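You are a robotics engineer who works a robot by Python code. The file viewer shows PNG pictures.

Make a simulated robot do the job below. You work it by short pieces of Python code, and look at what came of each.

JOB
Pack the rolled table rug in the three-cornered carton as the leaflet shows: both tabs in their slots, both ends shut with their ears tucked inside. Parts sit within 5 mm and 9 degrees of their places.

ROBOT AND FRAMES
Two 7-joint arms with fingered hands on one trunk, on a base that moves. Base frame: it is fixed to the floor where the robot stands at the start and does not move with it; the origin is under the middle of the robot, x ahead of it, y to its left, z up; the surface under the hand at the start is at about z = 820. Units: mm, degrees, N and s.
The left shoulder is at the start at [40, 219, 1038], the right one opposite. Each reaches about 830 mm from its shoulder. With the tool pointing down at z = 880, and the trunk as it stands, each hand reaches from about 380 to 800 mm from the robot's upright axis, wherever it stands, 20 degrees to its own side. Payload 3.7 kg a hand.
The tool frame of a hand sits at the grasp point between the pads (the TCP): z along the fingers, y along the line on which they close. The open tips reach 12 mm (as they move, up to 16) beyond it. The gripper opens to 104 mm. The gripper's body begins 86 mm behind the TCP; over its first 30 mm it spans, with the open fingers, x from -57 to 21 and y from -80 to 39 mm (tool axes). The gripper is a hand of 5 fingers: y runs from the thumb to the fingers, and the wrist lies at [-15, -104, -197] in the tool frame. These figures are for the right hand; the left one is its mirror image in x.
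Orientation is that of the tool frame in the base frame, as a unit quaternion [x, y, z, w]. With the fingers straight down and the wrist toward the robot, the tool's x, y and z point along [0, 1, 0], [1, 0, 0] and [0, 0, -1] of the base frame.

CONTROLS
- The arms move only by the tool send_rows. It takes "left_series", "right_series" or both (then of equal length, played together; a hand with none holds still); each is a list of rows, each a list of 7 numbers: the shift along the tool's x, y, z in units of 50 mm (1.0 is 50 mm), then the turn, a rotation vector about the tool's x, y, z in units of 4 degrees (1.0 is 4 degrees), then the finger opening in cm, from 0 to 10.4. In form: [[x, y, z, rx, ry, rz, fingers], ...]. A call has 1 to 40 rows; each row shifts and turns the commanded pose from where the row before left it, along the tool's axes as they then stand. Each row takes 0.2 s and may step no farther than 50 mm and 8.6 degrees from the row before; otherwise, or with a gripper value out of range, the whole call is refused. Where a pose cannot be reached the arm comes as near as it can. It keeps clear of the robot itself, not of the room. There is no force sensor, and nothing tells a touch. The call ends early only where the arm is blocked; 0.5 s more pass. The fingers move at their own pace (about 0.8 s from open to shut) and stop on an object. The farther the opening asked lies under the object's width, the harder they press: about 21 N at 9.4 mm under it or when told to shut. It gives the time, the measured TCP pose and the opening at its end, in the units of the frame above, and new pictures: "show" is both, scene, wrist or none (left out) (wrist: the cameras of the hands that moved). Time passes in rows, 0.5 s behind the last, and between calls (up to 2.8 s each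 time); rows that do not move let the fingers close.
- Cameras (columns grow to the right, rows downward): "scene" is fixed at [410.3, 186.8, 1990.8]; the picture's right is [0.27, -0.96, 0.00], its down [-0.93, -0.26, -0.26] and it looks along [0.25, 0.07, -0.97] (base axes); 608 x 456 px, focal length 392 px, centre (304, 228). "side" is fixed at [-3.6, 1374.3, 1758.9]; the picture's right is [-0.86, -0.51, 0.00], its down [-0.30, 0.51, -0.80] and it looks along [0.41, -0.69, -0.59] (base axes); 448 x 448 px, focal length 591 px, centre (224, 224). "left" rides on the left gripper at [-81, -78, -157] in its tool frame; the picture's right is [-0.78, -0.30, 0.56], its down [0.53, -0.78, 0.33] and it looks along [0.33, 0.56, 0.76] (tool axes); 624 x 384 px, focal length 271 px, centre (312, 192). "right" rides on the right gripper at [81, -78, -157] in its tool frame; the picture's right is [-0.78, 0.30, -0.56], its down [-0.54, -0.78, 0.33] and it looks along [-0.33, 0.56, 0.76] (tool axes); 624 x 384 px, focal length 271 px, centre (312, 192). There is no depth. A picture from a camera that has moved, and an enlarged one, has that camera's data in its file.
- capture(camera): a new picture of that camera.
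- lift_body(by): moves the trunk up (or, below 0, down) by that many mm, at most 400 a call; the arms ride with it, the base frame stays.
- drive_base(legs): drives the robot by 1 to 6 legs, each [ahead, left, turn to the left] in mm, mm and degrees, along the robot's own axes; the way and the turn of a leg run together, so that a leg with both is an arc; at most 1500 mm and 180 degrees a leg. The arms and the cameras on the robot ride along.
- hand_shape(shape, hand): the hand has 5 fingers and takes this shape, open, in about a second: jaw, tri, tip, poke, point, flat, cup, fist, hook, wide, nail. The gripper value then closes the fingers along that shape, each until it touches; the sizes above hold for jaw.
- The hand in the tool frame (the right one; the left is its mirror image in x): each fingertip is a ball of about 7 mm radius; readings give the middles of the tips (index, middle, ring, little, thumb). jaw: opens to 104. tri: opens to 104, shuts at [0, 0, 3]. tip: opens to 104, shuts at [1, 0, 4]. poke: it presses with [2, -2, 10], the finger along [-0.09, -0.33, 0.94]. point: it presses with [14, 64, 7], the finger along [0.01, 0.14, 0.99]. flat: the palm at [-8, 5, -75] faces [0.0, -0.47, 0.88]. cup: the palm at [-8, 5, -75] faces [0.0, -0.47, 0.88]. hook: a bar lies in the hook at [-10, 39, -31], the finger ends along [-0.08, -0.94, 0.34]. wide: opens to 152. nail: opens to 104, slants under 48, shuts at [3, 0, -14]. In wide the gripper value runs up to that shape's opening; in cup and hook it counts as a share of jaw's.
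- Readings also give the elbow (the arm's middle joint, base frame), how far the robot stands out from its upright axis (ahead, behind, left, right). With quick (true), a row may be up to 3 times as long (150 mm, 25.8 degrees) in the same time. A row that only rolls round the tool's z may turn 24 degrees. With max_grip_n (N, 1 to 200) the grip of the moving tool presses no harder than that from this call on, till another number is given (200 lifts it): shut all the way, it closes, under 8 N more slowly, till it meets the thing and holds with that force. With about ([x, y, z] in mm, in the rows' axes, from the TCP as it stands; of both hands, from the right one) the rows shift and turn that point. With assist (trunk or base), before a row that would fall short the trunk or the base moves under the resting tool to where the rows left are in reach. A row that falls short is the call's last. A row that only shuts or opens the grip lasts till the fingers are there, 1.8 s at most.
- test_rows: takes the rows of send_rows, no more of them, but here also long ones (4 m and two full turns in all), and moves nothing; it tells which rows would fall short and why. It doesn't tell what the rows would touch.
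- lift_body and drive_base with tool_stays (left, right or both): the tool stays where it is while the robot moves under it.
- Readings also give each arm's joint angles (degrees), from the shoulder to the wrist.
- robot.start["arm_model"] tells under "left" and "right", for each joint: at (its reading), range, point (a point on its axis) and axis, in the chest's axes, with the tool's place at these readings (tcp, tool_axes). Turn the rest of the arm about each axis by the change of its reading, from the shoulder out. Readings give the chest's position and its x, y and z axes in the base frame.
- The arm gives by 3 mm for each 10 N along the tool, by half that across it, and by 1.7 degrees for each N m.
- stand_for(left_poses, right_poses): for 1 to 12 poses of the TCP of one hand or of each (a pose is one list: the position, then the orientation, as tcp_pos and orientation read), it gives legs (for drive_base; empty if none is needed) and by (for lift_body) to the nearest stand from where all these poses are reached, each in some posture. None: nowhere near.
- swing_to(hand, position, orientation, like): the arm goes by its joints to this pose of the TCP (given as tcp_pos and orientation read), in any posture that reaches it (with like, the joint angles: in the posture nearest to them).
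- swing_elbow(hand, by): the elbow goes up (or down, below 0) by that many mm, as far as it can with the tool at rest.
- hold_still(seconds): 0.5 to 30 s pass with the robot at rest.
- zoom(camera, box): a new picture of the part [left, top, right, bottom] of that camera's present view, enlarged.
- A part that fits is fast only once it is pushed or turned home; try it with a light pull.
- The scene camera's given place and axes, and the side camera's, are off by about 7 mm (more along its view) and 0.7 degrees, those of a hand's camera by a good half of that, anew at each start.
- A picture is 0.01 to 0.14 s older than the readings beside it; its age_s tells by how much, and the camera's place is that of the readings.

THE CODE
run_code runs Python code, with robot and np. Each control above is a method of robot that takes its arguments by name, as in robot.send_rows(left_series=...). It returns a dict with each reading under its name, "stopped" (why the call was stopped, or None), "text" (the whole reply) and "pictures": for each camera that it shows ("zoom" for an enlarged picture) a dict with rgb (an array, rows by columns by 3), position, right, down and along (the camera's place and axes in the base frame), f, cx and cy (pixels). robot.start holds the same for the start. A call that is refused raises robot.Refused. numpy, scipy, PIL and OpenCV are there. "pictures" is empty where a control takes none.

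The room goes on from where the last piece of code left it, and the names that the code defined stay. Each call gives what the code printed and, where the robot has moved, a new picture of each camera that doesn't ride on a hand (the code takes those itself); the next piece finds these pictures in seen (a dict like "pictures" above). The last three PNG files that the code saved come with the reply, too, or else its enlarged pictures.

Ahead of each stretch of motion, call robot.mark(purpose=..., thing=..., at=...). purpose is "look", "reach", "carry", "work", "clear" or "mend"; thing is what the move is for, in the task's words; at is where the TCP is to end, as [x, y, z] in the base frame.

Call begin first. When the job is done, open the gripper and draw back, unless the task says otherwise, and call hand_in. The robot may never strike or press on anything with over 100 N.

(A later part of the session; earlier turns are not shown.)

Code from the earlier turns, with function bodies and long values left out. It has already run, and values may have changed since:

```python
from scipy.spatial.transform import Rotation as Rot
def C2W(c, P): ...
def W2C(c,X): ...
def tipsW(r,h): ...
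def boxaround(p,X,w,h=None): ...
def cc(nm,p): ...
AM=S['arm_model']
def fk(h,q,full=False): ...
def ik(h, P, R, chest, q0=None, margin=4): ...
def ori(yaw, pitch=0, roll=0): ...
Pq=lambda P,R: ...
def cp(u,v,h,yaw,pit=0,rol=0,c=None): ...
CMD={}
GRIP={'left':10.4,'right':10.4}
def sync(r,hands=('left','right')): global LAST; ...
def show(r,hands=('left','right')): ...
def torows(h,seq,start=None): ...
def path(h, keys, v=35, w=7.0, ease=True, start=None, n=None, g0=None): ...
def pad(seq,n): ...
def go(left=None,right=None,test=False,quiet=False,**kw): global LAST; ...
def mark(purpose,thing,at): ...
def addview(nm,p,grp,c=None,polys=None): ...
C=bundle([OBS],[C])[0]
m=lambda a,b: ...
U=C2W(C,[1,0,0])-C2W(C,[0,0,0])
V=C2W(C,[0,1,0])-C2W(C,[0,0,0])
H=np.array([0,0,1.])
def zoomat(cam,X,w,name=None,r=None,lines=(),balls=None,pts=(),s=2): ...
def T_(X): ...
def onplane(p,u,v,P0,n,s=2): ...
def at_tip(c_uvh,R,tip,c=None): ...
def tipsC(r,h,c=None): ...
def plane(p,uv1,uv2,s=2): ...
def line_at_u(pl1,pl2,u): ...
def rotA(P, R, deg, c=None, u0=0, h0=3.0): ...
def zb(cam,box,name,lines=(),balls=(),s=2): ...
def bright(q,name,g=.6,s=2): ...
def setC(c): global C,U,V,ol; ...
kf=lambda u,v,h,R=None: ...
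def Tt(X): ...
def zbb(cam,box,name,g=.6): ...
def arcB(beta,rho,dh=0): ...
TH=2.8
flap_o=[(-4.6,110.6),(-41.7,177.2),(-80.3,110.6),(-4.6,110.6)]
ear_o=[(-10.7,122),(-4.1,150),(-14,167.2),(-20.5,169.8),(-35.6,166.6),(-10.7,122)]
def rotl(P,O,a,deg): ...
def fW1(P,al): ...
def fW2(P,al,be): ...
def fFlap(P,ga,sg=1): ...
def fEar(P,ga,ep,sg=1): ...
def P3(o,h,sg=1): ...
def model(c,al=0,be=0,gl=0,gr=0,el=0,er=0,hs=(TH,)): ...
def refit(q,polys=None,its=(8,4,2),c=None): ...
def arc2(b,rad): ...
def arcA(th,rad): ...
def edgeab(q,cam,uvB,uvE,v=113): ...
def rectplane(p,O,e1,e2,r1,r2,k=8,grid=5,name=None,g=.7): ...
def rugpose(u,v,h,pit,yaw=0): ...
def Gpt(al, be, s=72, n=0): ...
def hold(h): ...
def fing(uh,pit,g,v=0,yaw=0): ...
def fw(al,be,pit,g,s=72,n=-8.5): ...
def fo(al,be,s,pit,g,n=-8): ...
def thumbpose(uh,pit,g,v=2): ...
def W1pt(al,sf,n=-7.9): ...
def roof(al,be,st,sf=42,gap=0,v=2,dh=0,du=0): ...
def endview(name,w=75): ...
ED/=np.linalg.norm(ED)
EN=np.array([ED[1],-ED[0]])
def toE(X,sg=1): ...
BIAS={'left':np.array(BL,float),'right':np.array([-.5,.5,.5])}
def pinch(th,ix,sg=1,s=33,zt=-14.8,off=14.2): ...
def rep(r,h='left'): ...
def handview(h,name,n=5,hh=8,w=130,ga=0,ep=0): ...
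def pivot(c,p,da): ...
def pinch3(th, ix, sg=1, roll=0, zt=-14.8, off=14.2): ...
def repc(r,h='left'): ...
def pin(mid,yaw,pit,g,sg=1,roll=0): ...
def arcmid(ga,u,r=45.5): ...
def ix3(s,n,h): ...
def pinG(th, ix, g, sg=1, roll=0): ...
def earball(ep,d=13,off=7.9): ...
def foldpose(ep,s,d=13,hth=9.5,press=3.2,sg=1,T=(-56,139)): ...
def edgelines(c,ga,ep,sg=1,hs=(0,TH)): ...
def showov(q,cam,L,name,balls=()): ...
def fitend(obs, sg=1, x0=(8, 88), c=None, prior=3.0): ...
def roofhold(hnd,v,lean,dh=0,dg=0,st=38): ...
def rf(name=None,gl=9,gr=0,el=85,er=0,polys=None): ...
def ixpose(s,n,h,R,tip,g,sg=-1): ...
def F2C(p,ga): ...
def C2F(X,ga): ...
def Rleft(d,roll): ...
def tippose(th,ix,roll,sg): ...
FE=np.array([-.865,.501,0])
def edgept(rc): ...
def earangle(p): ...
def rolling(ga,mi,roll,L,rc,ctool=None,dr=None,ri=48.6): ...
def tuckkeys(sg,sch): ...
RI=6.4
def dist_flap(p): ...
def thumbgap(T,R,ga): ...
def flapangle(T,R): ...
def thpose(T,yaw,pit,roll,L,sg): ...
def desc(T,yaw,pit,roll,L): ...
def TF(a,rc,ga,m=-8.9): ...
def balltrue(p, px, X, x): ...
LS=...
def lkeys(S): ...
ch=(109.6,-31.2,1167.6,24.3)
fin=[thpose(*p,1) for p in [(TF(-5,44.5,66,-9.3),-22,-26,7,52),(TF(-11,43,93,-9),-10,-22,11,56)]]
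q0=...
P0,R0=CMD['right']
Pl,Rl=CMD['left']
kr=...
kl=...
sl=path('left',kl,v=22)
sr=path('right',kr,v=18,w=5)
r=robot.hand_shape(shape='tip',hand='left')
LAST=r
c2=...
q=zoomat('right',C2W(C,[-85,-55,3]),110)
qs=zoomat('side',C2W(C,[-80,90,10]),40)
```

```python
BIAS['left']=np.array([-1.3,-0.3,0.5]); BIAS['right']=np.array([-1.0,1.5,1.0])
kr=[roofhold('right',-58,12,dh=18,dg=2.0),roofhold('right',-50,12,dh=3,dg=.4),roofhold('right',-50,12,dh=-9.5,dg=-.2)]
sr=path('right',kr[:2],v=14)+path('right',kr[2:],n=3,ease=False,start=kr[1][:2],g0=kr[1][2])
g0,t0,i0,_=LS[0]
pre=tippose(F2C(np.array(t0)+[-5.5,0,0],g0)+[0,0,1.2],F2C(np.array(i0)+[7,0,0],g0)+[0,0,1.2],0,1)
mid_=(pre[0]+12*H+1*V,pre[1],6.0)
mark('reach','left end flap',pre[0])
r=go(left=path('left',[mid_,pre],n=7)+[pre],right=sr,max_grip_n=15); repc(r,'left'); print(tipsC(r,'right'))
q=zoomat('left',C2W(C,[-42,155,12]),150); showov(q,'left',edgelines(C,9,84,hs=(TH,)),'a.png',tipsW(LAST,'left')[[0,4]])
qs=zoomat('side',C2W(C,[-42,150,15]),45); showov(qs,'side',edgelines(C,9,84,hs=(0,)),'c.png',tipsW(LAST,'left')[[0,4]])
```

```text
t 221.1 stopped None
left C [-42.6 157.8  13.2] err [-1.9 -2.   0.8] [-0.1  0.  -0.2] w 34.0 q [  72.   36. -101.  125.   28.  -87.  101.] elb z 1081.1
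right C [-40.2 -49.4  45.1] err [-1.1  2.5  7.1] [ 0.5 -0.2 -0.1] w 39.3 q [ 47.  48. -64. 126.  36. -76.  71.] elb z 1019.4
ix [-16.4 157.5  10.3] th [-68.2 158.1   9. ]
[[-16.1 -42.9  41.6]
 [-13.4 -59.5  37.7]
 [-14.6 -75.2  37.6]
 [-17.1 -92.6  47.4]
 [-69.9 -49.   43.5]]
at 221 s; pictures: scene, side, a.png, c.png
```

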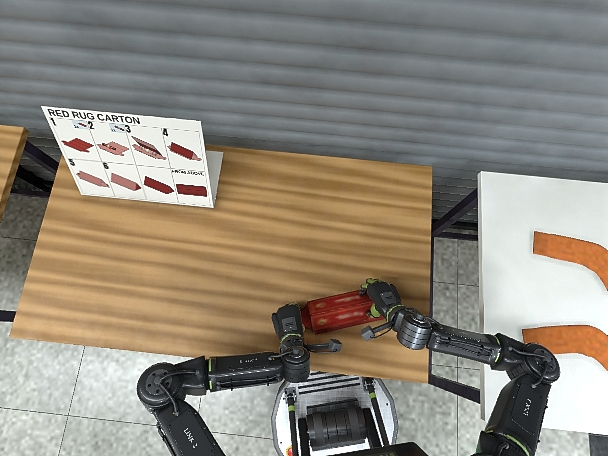

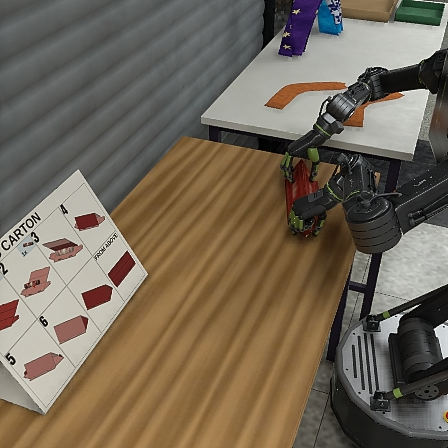

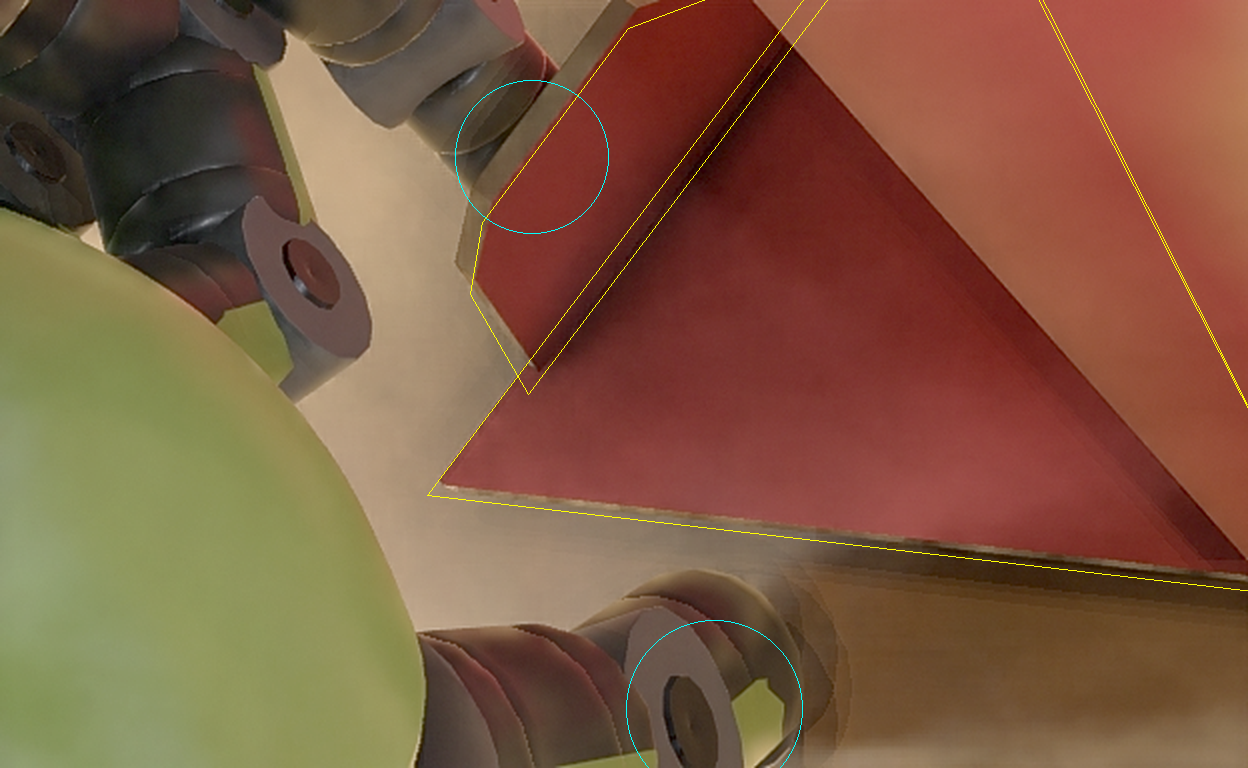

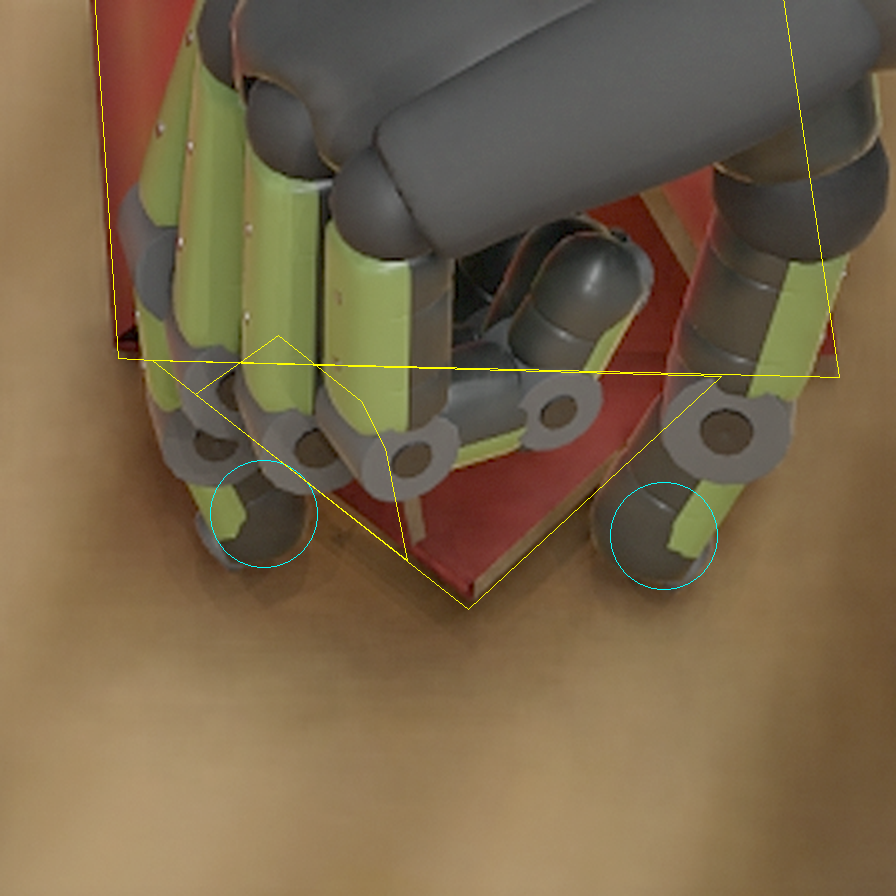

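```python
gp=1.8; KL=[(a[0],a[1],gp) for a in lkeys(LS)]
mark('work','left end flap',KL[3][0])
r=go(left=[(KL[0][0],KL[0][1],2.7),KL[0],KL[0]],max_grip_n=9); repc(r,'left')
r=go(left=path('left',KL[1:4],v=4.5,w=3.5,ease=False)); repc(r,'left')
q=zoomat('left',C2W(C,[-40,140,30]),150); showov(q,'left',edgelines(C,38,95,hs=(TH,)),'a.png',tipsW(LAST,'left')[[0,4]])
qs=zoomat('side',C2W(C,[-42,135,28]),50); showov(qs,'side',edgelines(C,38,95,hs=(0,)),'c.png',tipsW(LAST,'left')[[0,4]])
```

```text
t 223.2 stopped None
left C [-43.7 156.6  10.9] err [-1.7 -3.3 -0.3] [-0.2  0.2  0.1] w 19.3 q [  74.   36. -103.  126.   28.  -88.  103.] elb z 1087.7
ix [-25.2 156.7   7.4] th [-60.5 155.7   7.8]
t 224.7 stopped None
left C [-43.7 149.5  32.6] err [-2.8 -2.9  1.8] [-0.1  0.1  0. ] w 19.8 q [  72.   40. -106.  132.   10.  -84.  104.] elb z 1079.8
ix [-26.6 146.6  33.1] th [-59.3 151.9  27.6]
at 225 s; pictures: scene, side, a.png, c.png
```

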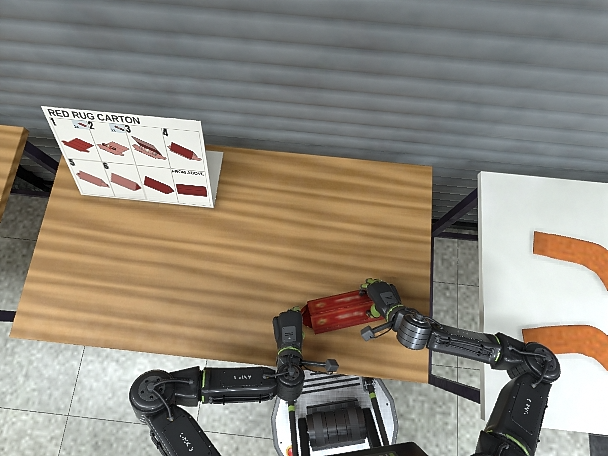

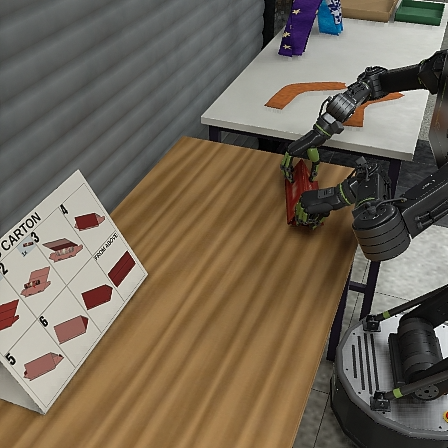

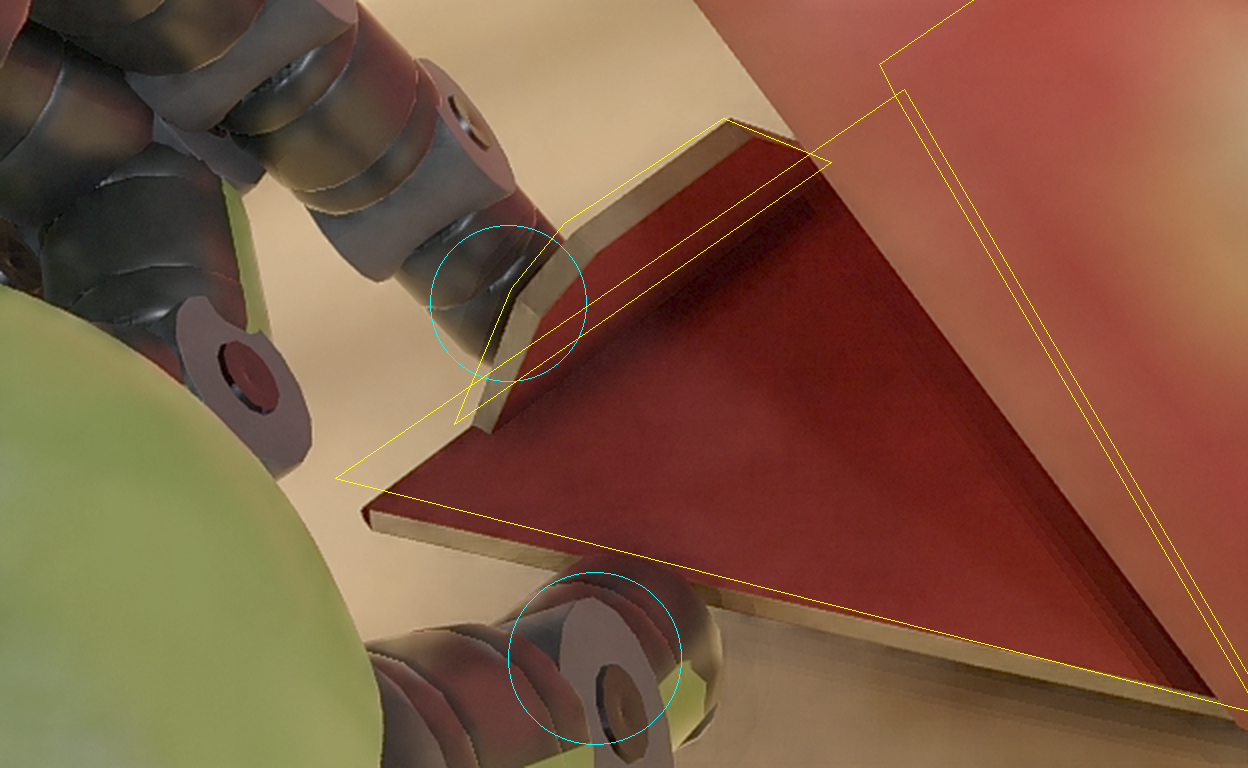

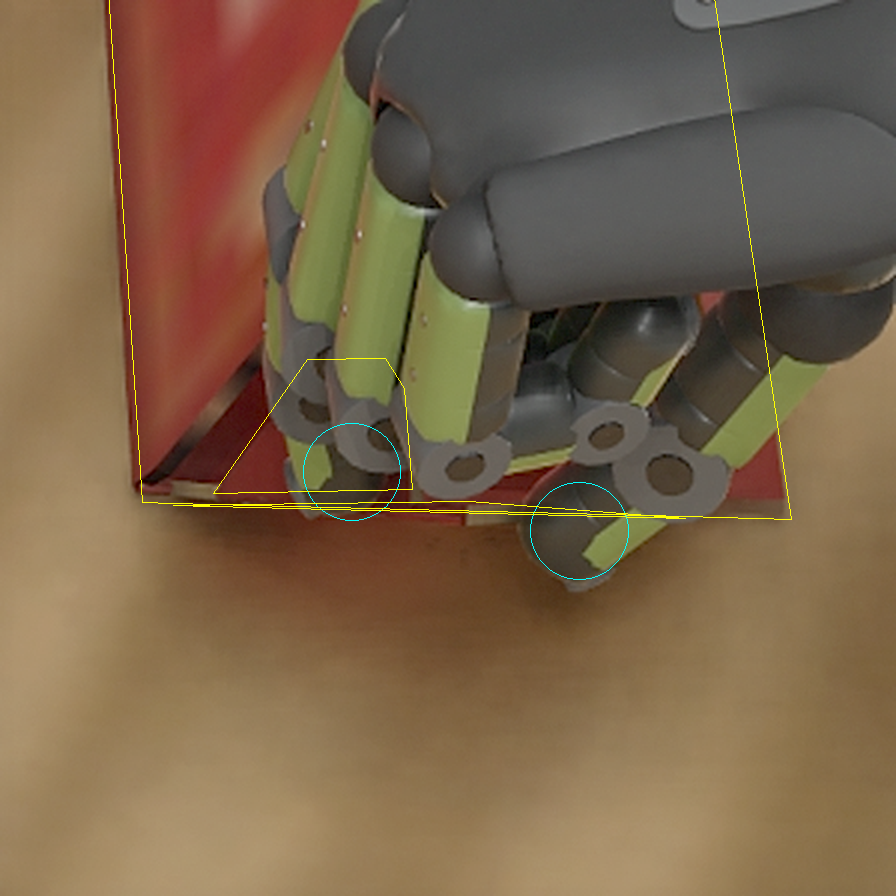

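```python
repc(LAST,'left')
qs=zoomat('side',C2W(C,[-45,140,30]),110); bright(qs,'a.png',s=2)
ql=robot.capture(camera='left')['pictures']['left']; bright(ql,'b.png',s=2)
q2=robot.zoom(camera='scene',box=[282,256,412,354])['pictures']['zoom']; bright(q2,'c.png',g=.8,s=2)
```

```text
ix [-26.6 146.6  33.1] th [-59.3 151.9  27.6]
at 225 s; pictures: a.png, b.png, c.png
```

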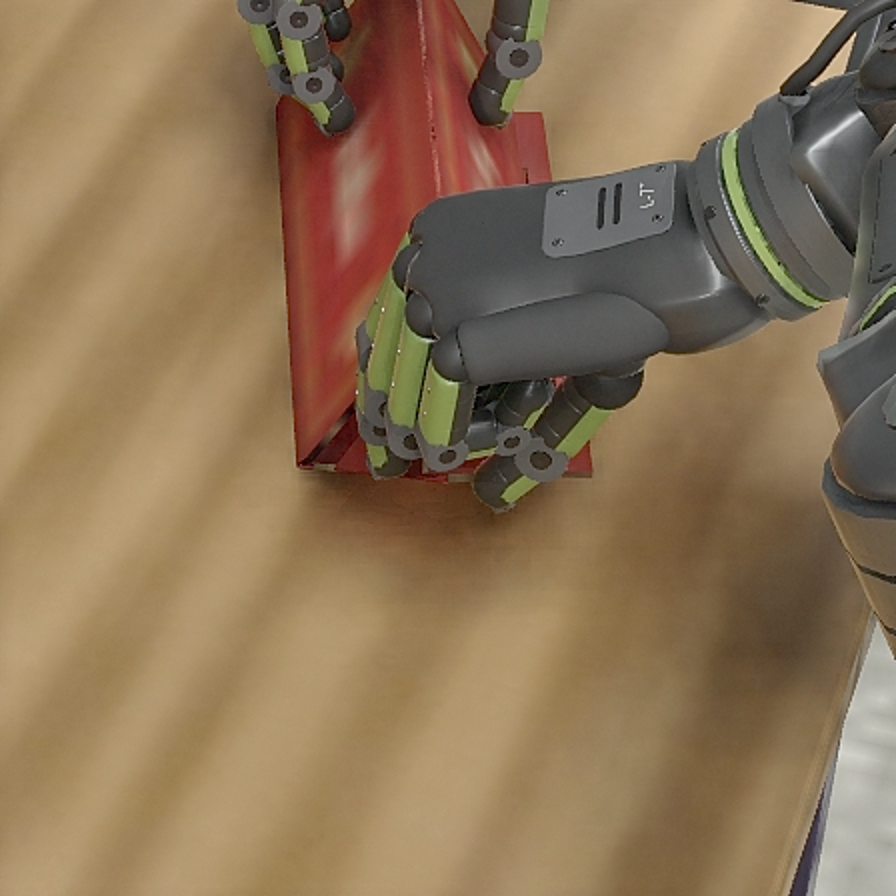

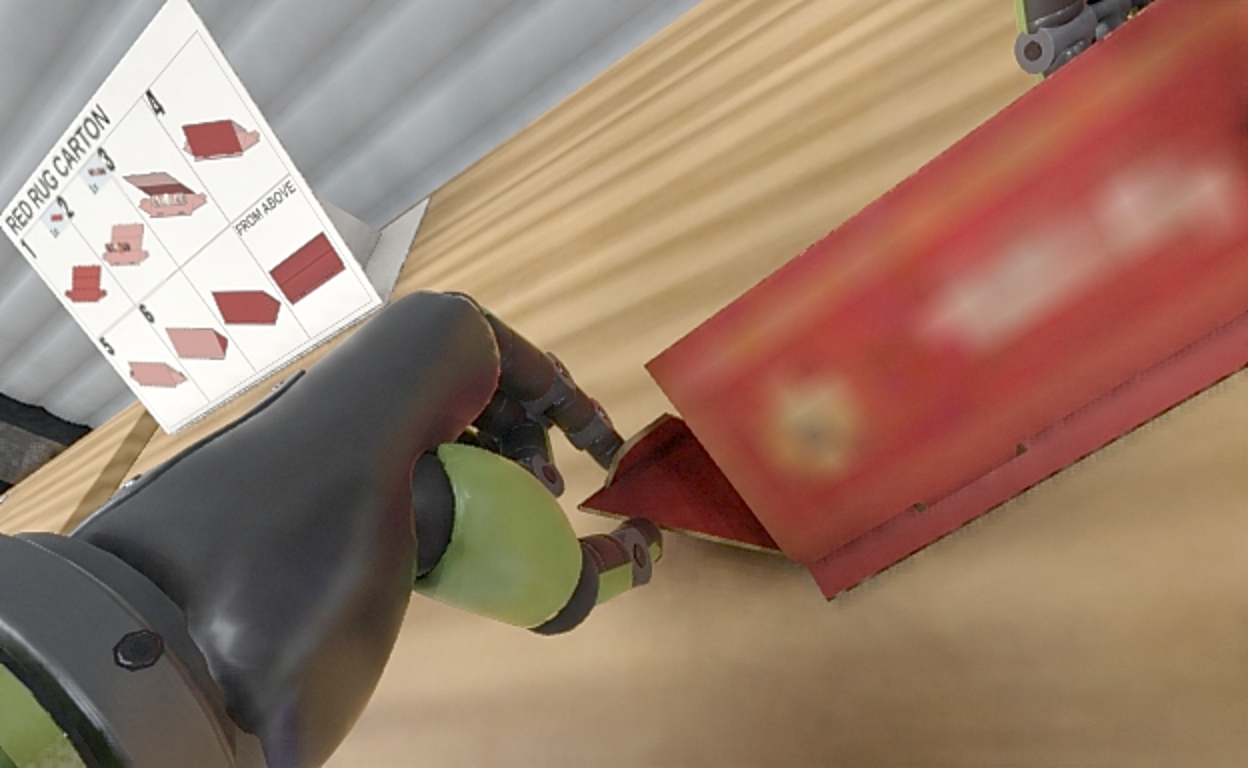

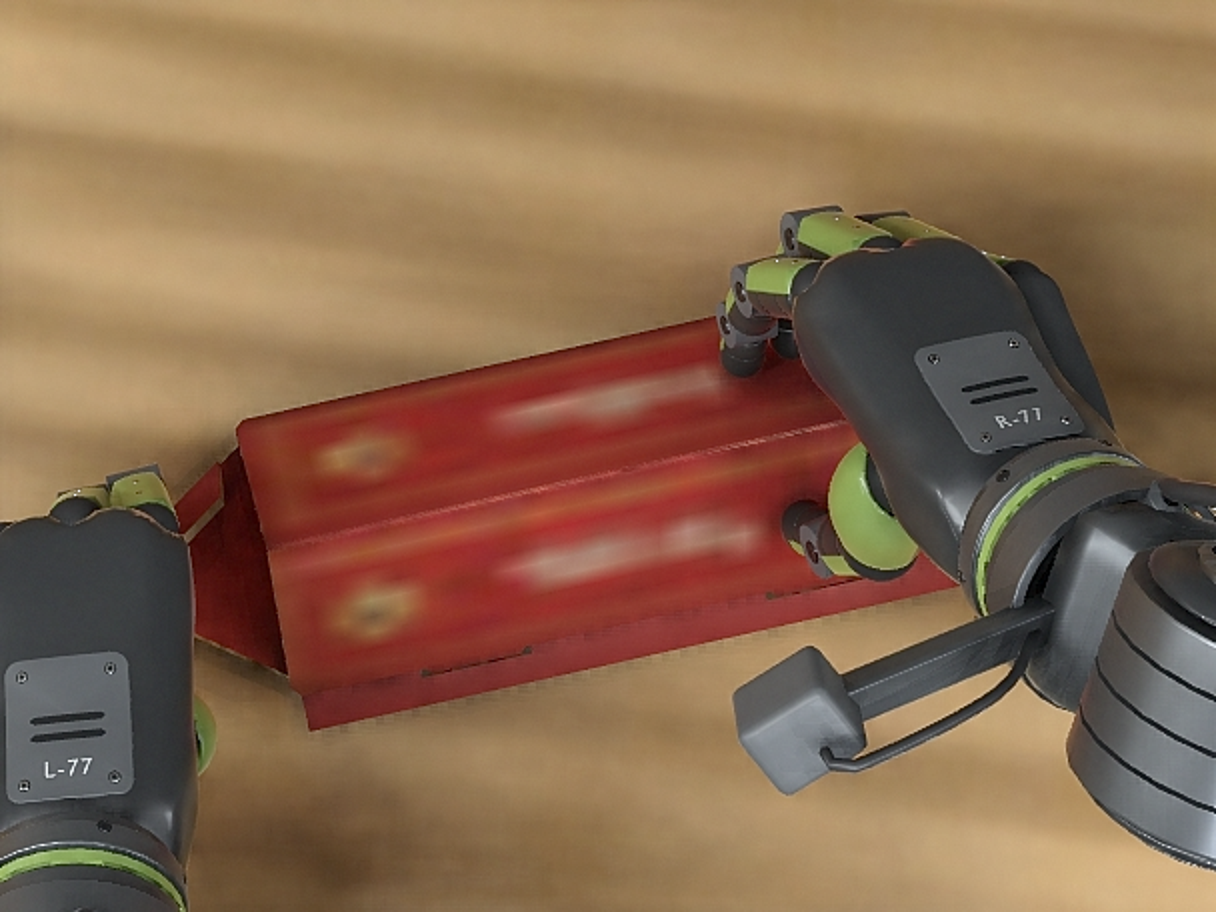

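```python
qs=zoomat('side',C2W(C,[-42,138,28]),50); bright(qs,'a.png',s=2.2)
ql=zoomat('left',C2W(C,[-40,140,35]),120); bright(ql,'b.png',s=2)
print(LAST['text'][:1500])
for k in KL: print(np.round(W2C(C,k[0]),1),round(k[2],2))
print(EN,ED,FE,edgept(0),edgept(45),RI,TH)
print(flap_o,ear_o)
```

```text
t: 224.7
left_tcp_pos: [444.2, 215.9, 854.3]
left_orientation: [0.555, 0.823, 0.069, 0.099]
left_width: 19.8
left_shape: tip
left_fingertips: [[-0.9, 17.0, 3.5], [8.1, -4.5, -54.2], [25.0, -6.4, -61.2], [38.0, -8.0, -66.6], [1.0, -16.5, 1.3]]
left_joint angles: [71.6, 40.0, -105.9, 132.5, 9.9, -83.8, 104.1]
left_elbow: [197.2, 458.5, 1079.8]
right_tcp_pos: [541.0, 42.2, 866.8]
right_orientation: [0.513, 0.852, 0.035, -0.103]
right_width: 39.3
right_shape: jaw
right_fingertips: [[5.9, 25.2, 3.7], [-11.2, 27.1, 3.9], [-28.4, 26.9, 0.7], [-41.5, 23.0, -12.5], [-0.1, -27.5, 2.7]]
right_joint angles: [47.9, 47.7, -64.4, 126.0, 36.0, -75.6, 71.4]
right_elbow: [485.5, -343.7, 1020.6]
left joints allow a turn about the tool's z of: [80.0, -70.0]
trunk travel left (down, up): [-405.0, 66.0]
robot x, y, heading: [109.4, -28.8, 24.4]
stands out: [489.0, 341.0, 478.0, 514.0]
chest position: [109.5, -30.1, 1168.3]
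chest axes: [[0.9117, 0.4109, -0.0006], [-0.4109, 0.9117, -0.0001], [0.0005, 0.0004, 1.0]]
[-40.7 158.7  11.2] 1.8
[-40.7 157.   18.9] 1.8
[-40.6 154.1  26. ] 1.8
[-39.9 150.7  30.8] 1.8
[-38.5 148.3  33. ] 1.8
[-38.5 145.3  36.2] 1.8
[-38.8 142.9  38.4] 1.8
[-38.5 139.   41.5] 1.8
[-38.2 134.8  44.2] 1.8
[0.9 0.5] [-0.5  0.9] [-0.9  0.5  0. ] [-80.3   0.   -1.4] [-54.2  45.   -1.4] 6.4 2.8
[(-4.6, 110.6), (-41.7, 177.2), (-80.3, 110.6), (-4.6, 110.6)] [(-10.7, 122), (-4.1, 150), (-14, 167.2), (-20.5, 169.8), (-35.6, 166.6), (-10.7, 122)]
at 225 s; pictures: a.png, b.png
```

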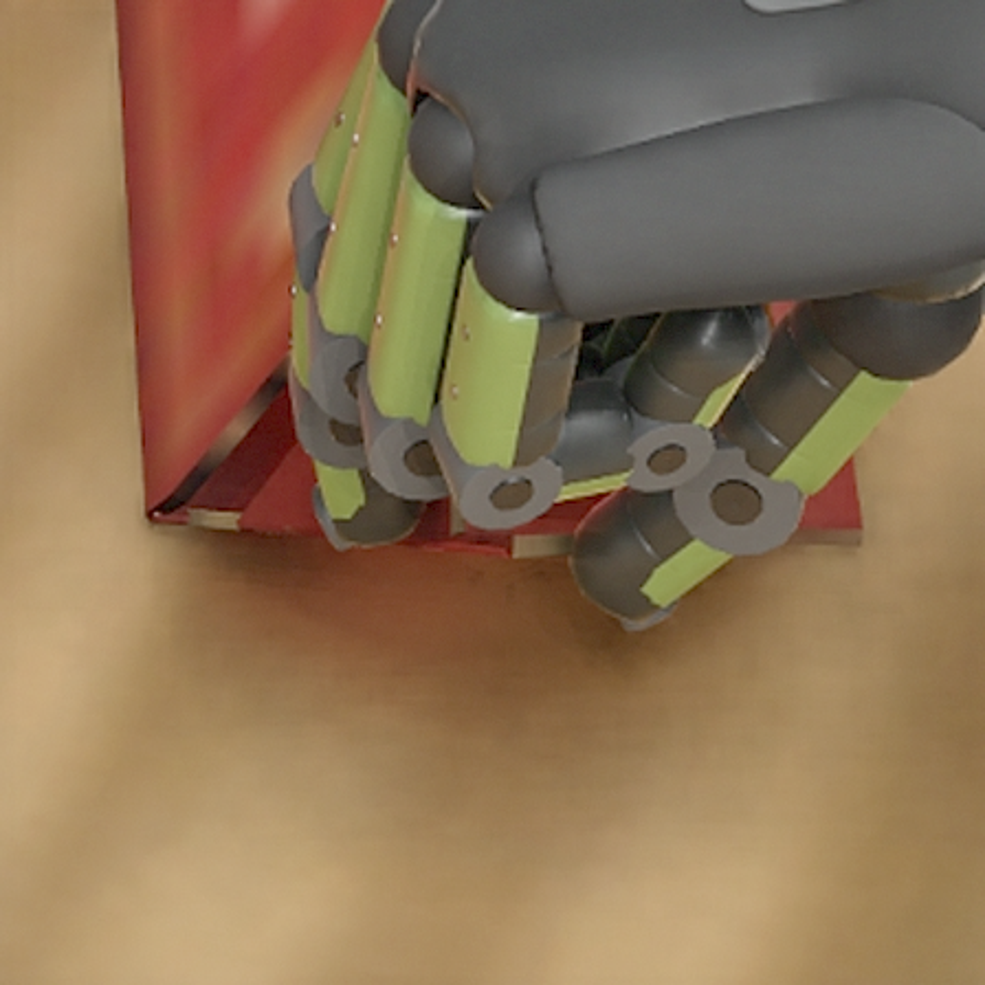

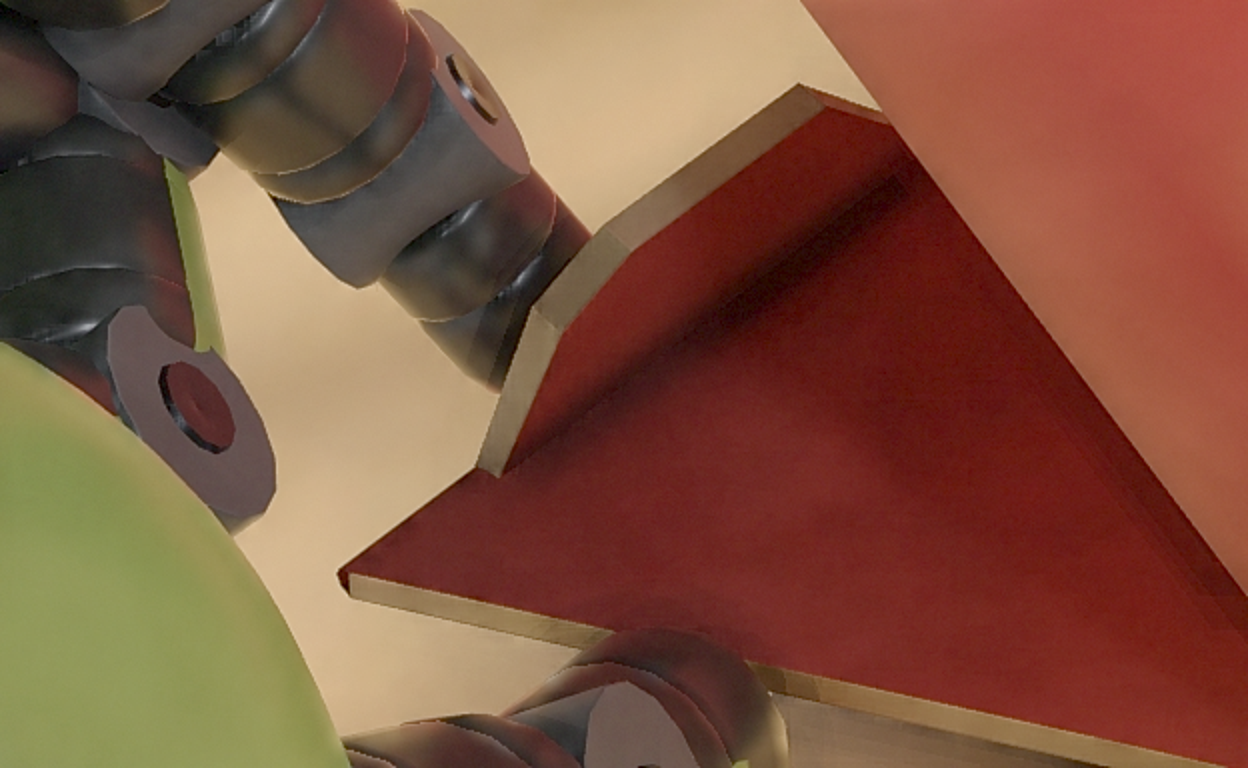

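```python
t3,i3=LS[3][1],LS[3][2]
ks=[tippose(F2C(t3,g),F2C(i3,g),ro,1)[:2]+(1.45,) for g,ro in [(42,5.5),(47,6),(52,7)]]
mark('work','left end flap: pre-fold its crease',ks[-1][0])
seq=path('left',ks,v=3.5,g0=1.45)
print(len(seq))
r=go(left=seq,max_grip_n=9); repc(r,'left')
qs=zoomat('side',C2W(C,[-42,135,35]),55); bright(qs,'a.png',s=2.2)
ql=zoomat('left',C2W(C,[-40,135,40]),120); bright(ql,'b.png',s=2)
```

```text
6
t 226.3 stopped None
left C [-43.4 141.2  40.6] err [-2.2 -3.5  1.1] [-0.1 -0.   0.2] w 19.2 q [  73.   42. -104.  133.   13.  -78.  102.] elb z 1089.5
ix [-28.2 137.7  40.1] th [-59.  144.4  36. ]
at 226 s; pictures: scene, side, a.png, b.png
```

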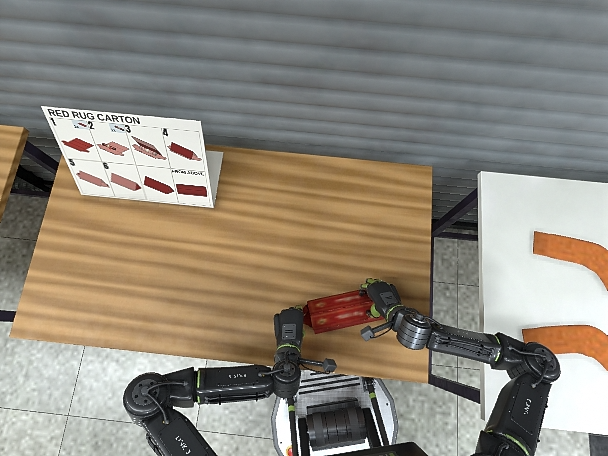

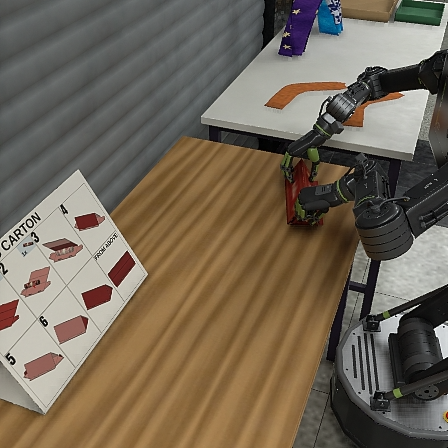

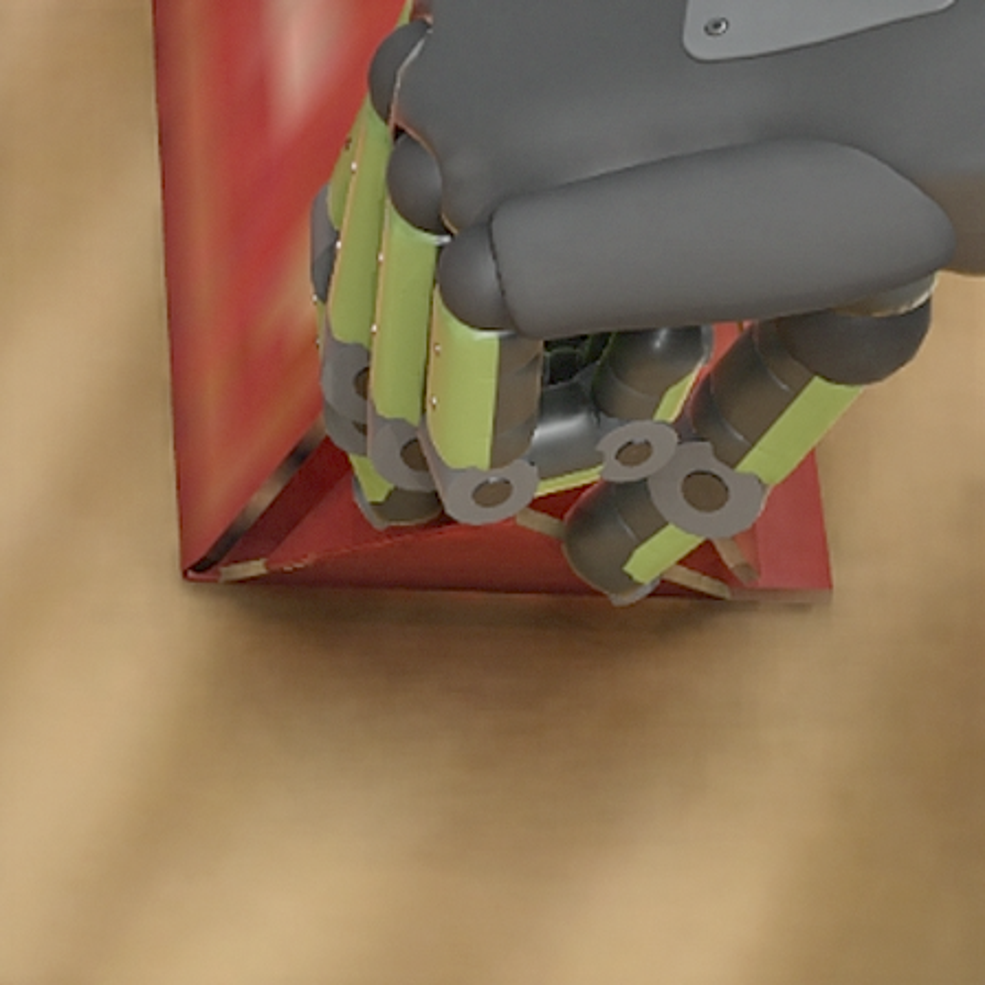

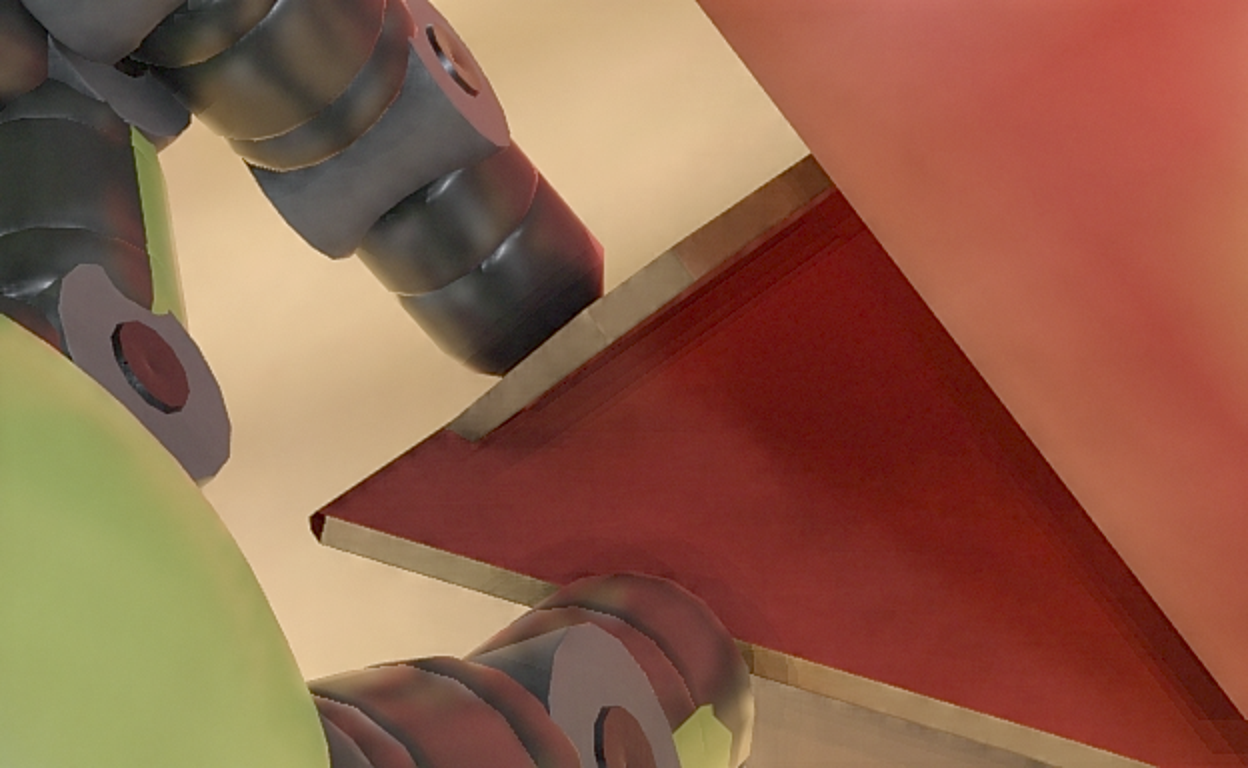

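```python
pl=cc('left',ql)
x=fitend([(pl,[('f',(-41.7,177.2,2.8),(325,516)),('f',(-41.7,177.2,0),(322,541)),('e',(-20.5,169.8,2.8),(609,341)),('e',(-20.5,169.8,0),(589,309)),('e',(-14,167.2,2.8),(693,281)),('e',(-14,167.2,0),(672,249)),('e',(-35.6,166.6,2.8),(480,441)),('e',(-35.6,166.6,0),(447,430))])],1,(47,115))
showov(qs,'side',edgelines(C,x[0],x[1]),'a.png',balls=tipsW(LAST,'left')[[0,4]])
showov(ql,'left',edgelines(C,x[0],x[1]),'b.png',balls=tipsW(LAST,'left')[[0,4]])
t=tipsC(LAST,'left')
for g in (44,46,48,50): print(g,C2F(t[0],g).round(1),C2F(t[4],g).round(1))
```

```text
ga,ep [ 44.3 114.4] +- [2.8 2.6] offs [-0.1 -2.6  0.4] res [-0.  -0.3  0.1  0.5 -0.1  0.3  0.1  0.2  0.1 -0.1  0.   0.2 -0.  -0.1 -0.1 -1.   1.2 -0.4 -0.3]
44 [-28.2  46.4   9. ] [-59.   48.3   1.4]
46 [-28.2  46.7   7.4] [-59.   48.4  -0.3]
48 [-28.2  46.9   5.7] [-59.   48.3  -2. ]
50 [-28.2  47.1   4.1] [-59.   48.2  -3.7]
at 226 s; pictures: a.png, b.png
```

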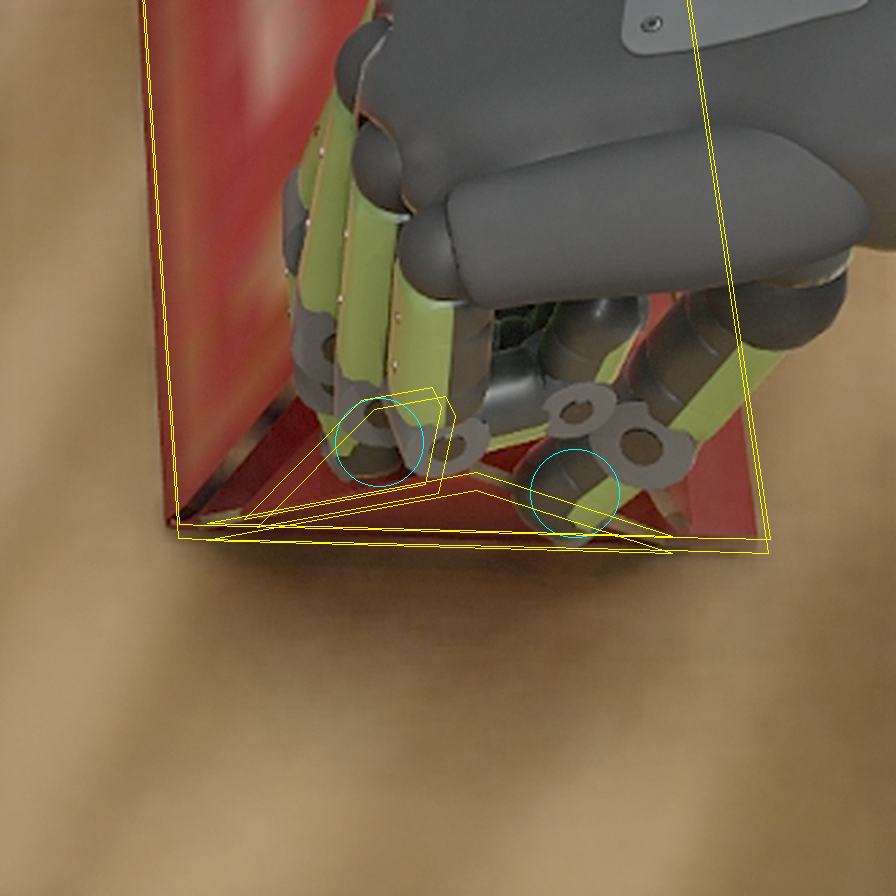

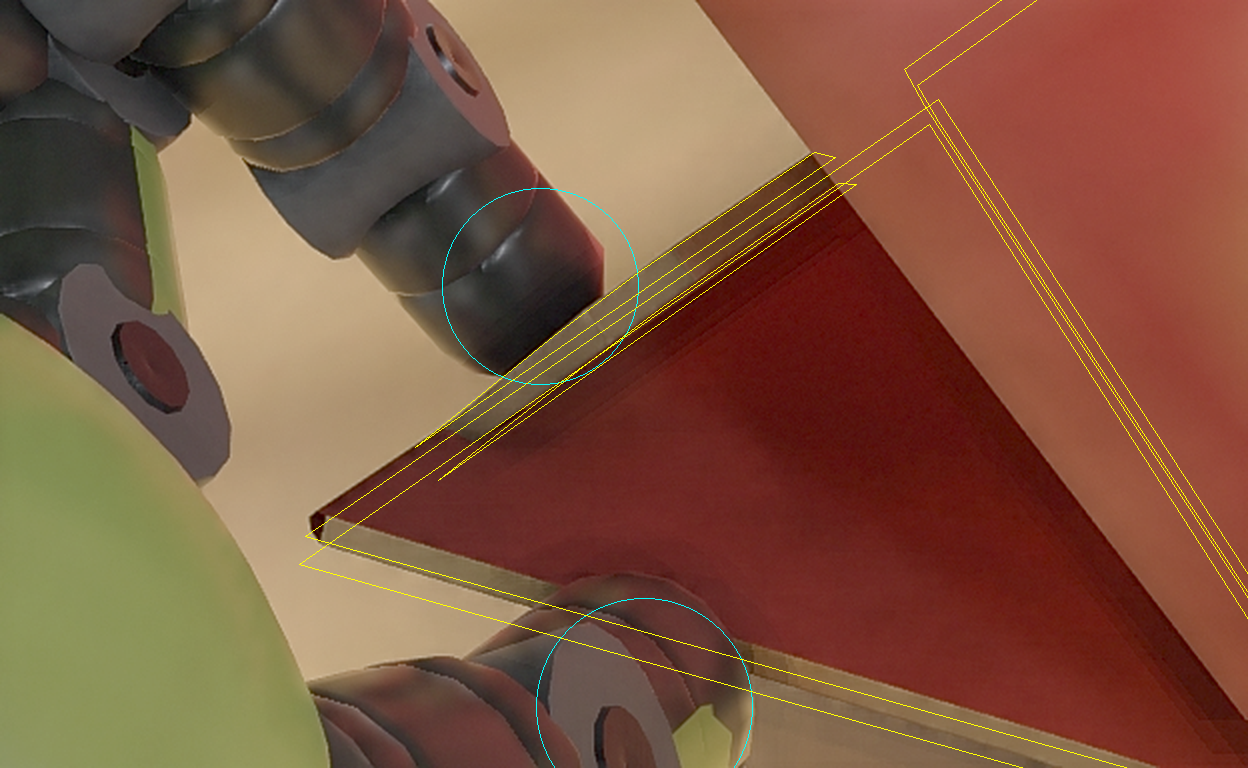

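```python
k1=tippose(F2C(t3,59.5),F2C(i3,59.5),8,1)[:2]+(1.45,)
s1=path('left',[k1],n=3,ease=False)
KA=[((-63,160,32),-21,-23,10,46),((-66,166,23),-20,-23,10,55)]
for p in KA: desc(*p)
k2=tippose((-64.5,146,37),(-23.5,135,49),8,1)
ka=[k2]+[thpose(*p,1) for p in KA]
print([round(k[2],2) for k in ka])
s2=path('left',ka,v=7,w=5,start=k1[:2],g0=1.9)
print(len(s2),[round(s[2],2) for s in s2])
```

```text
T [-63. 160.  32.] flap None gap17 11.3 a 13.2 ix [-23.5 144.8  50. ] ixF [-23.5  46.9  36.4] s,n,ear [37.  6. 93.]
T [-66. 166.  23.] flap None gap17 10.1 a 17.3 ix [-18.4 148.7  44.5] ixF [-18.4  49.   30.1] s,n,ear [37. 12. 83.]
[np.float64(2.99), np.float64(3.18), np.float64(4.08)]
7 [2.13, 2.63, 3.03, 3.12, 3.36, 3.85, 4.08]
at 226 s; pictures: none, as the robot has not moved
```

```python
gs=[1.45,2.4,2.9,3.3,3.7,4.08,4.08]
s2=[(p,R,g) for (p,R,_),g in zip(s2,gs)]
mark('work','left end flap: pre-fold, then thumb toward its underside',s2[-1][0])
r=go(left=s1+s2,max_grip_n=9); repc(r,'left')
qs=zoomat('side',C2W(C,[-42,140,25]),55); bright(qs,'a.png',s=2)
ql=zoomat('left',C2W(C,[-45,145,25]),120); bright(ql,'b.png',s=2)
```

```text
t 228.8 stopped None
left C [-43.8 156.4  37.5] err [-0.8 -3.2  1. ] [ 0.2 -0.1 -0.1] w 39.5 q [  68.   54. -109.  134.  -12.  -58.  102.] elb z 1085.5
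ix [-19.7 146.3  44.4] th [-67.2 165.2  24.1]
at 229 s; pictures: scene, side, a.png, b.png
```

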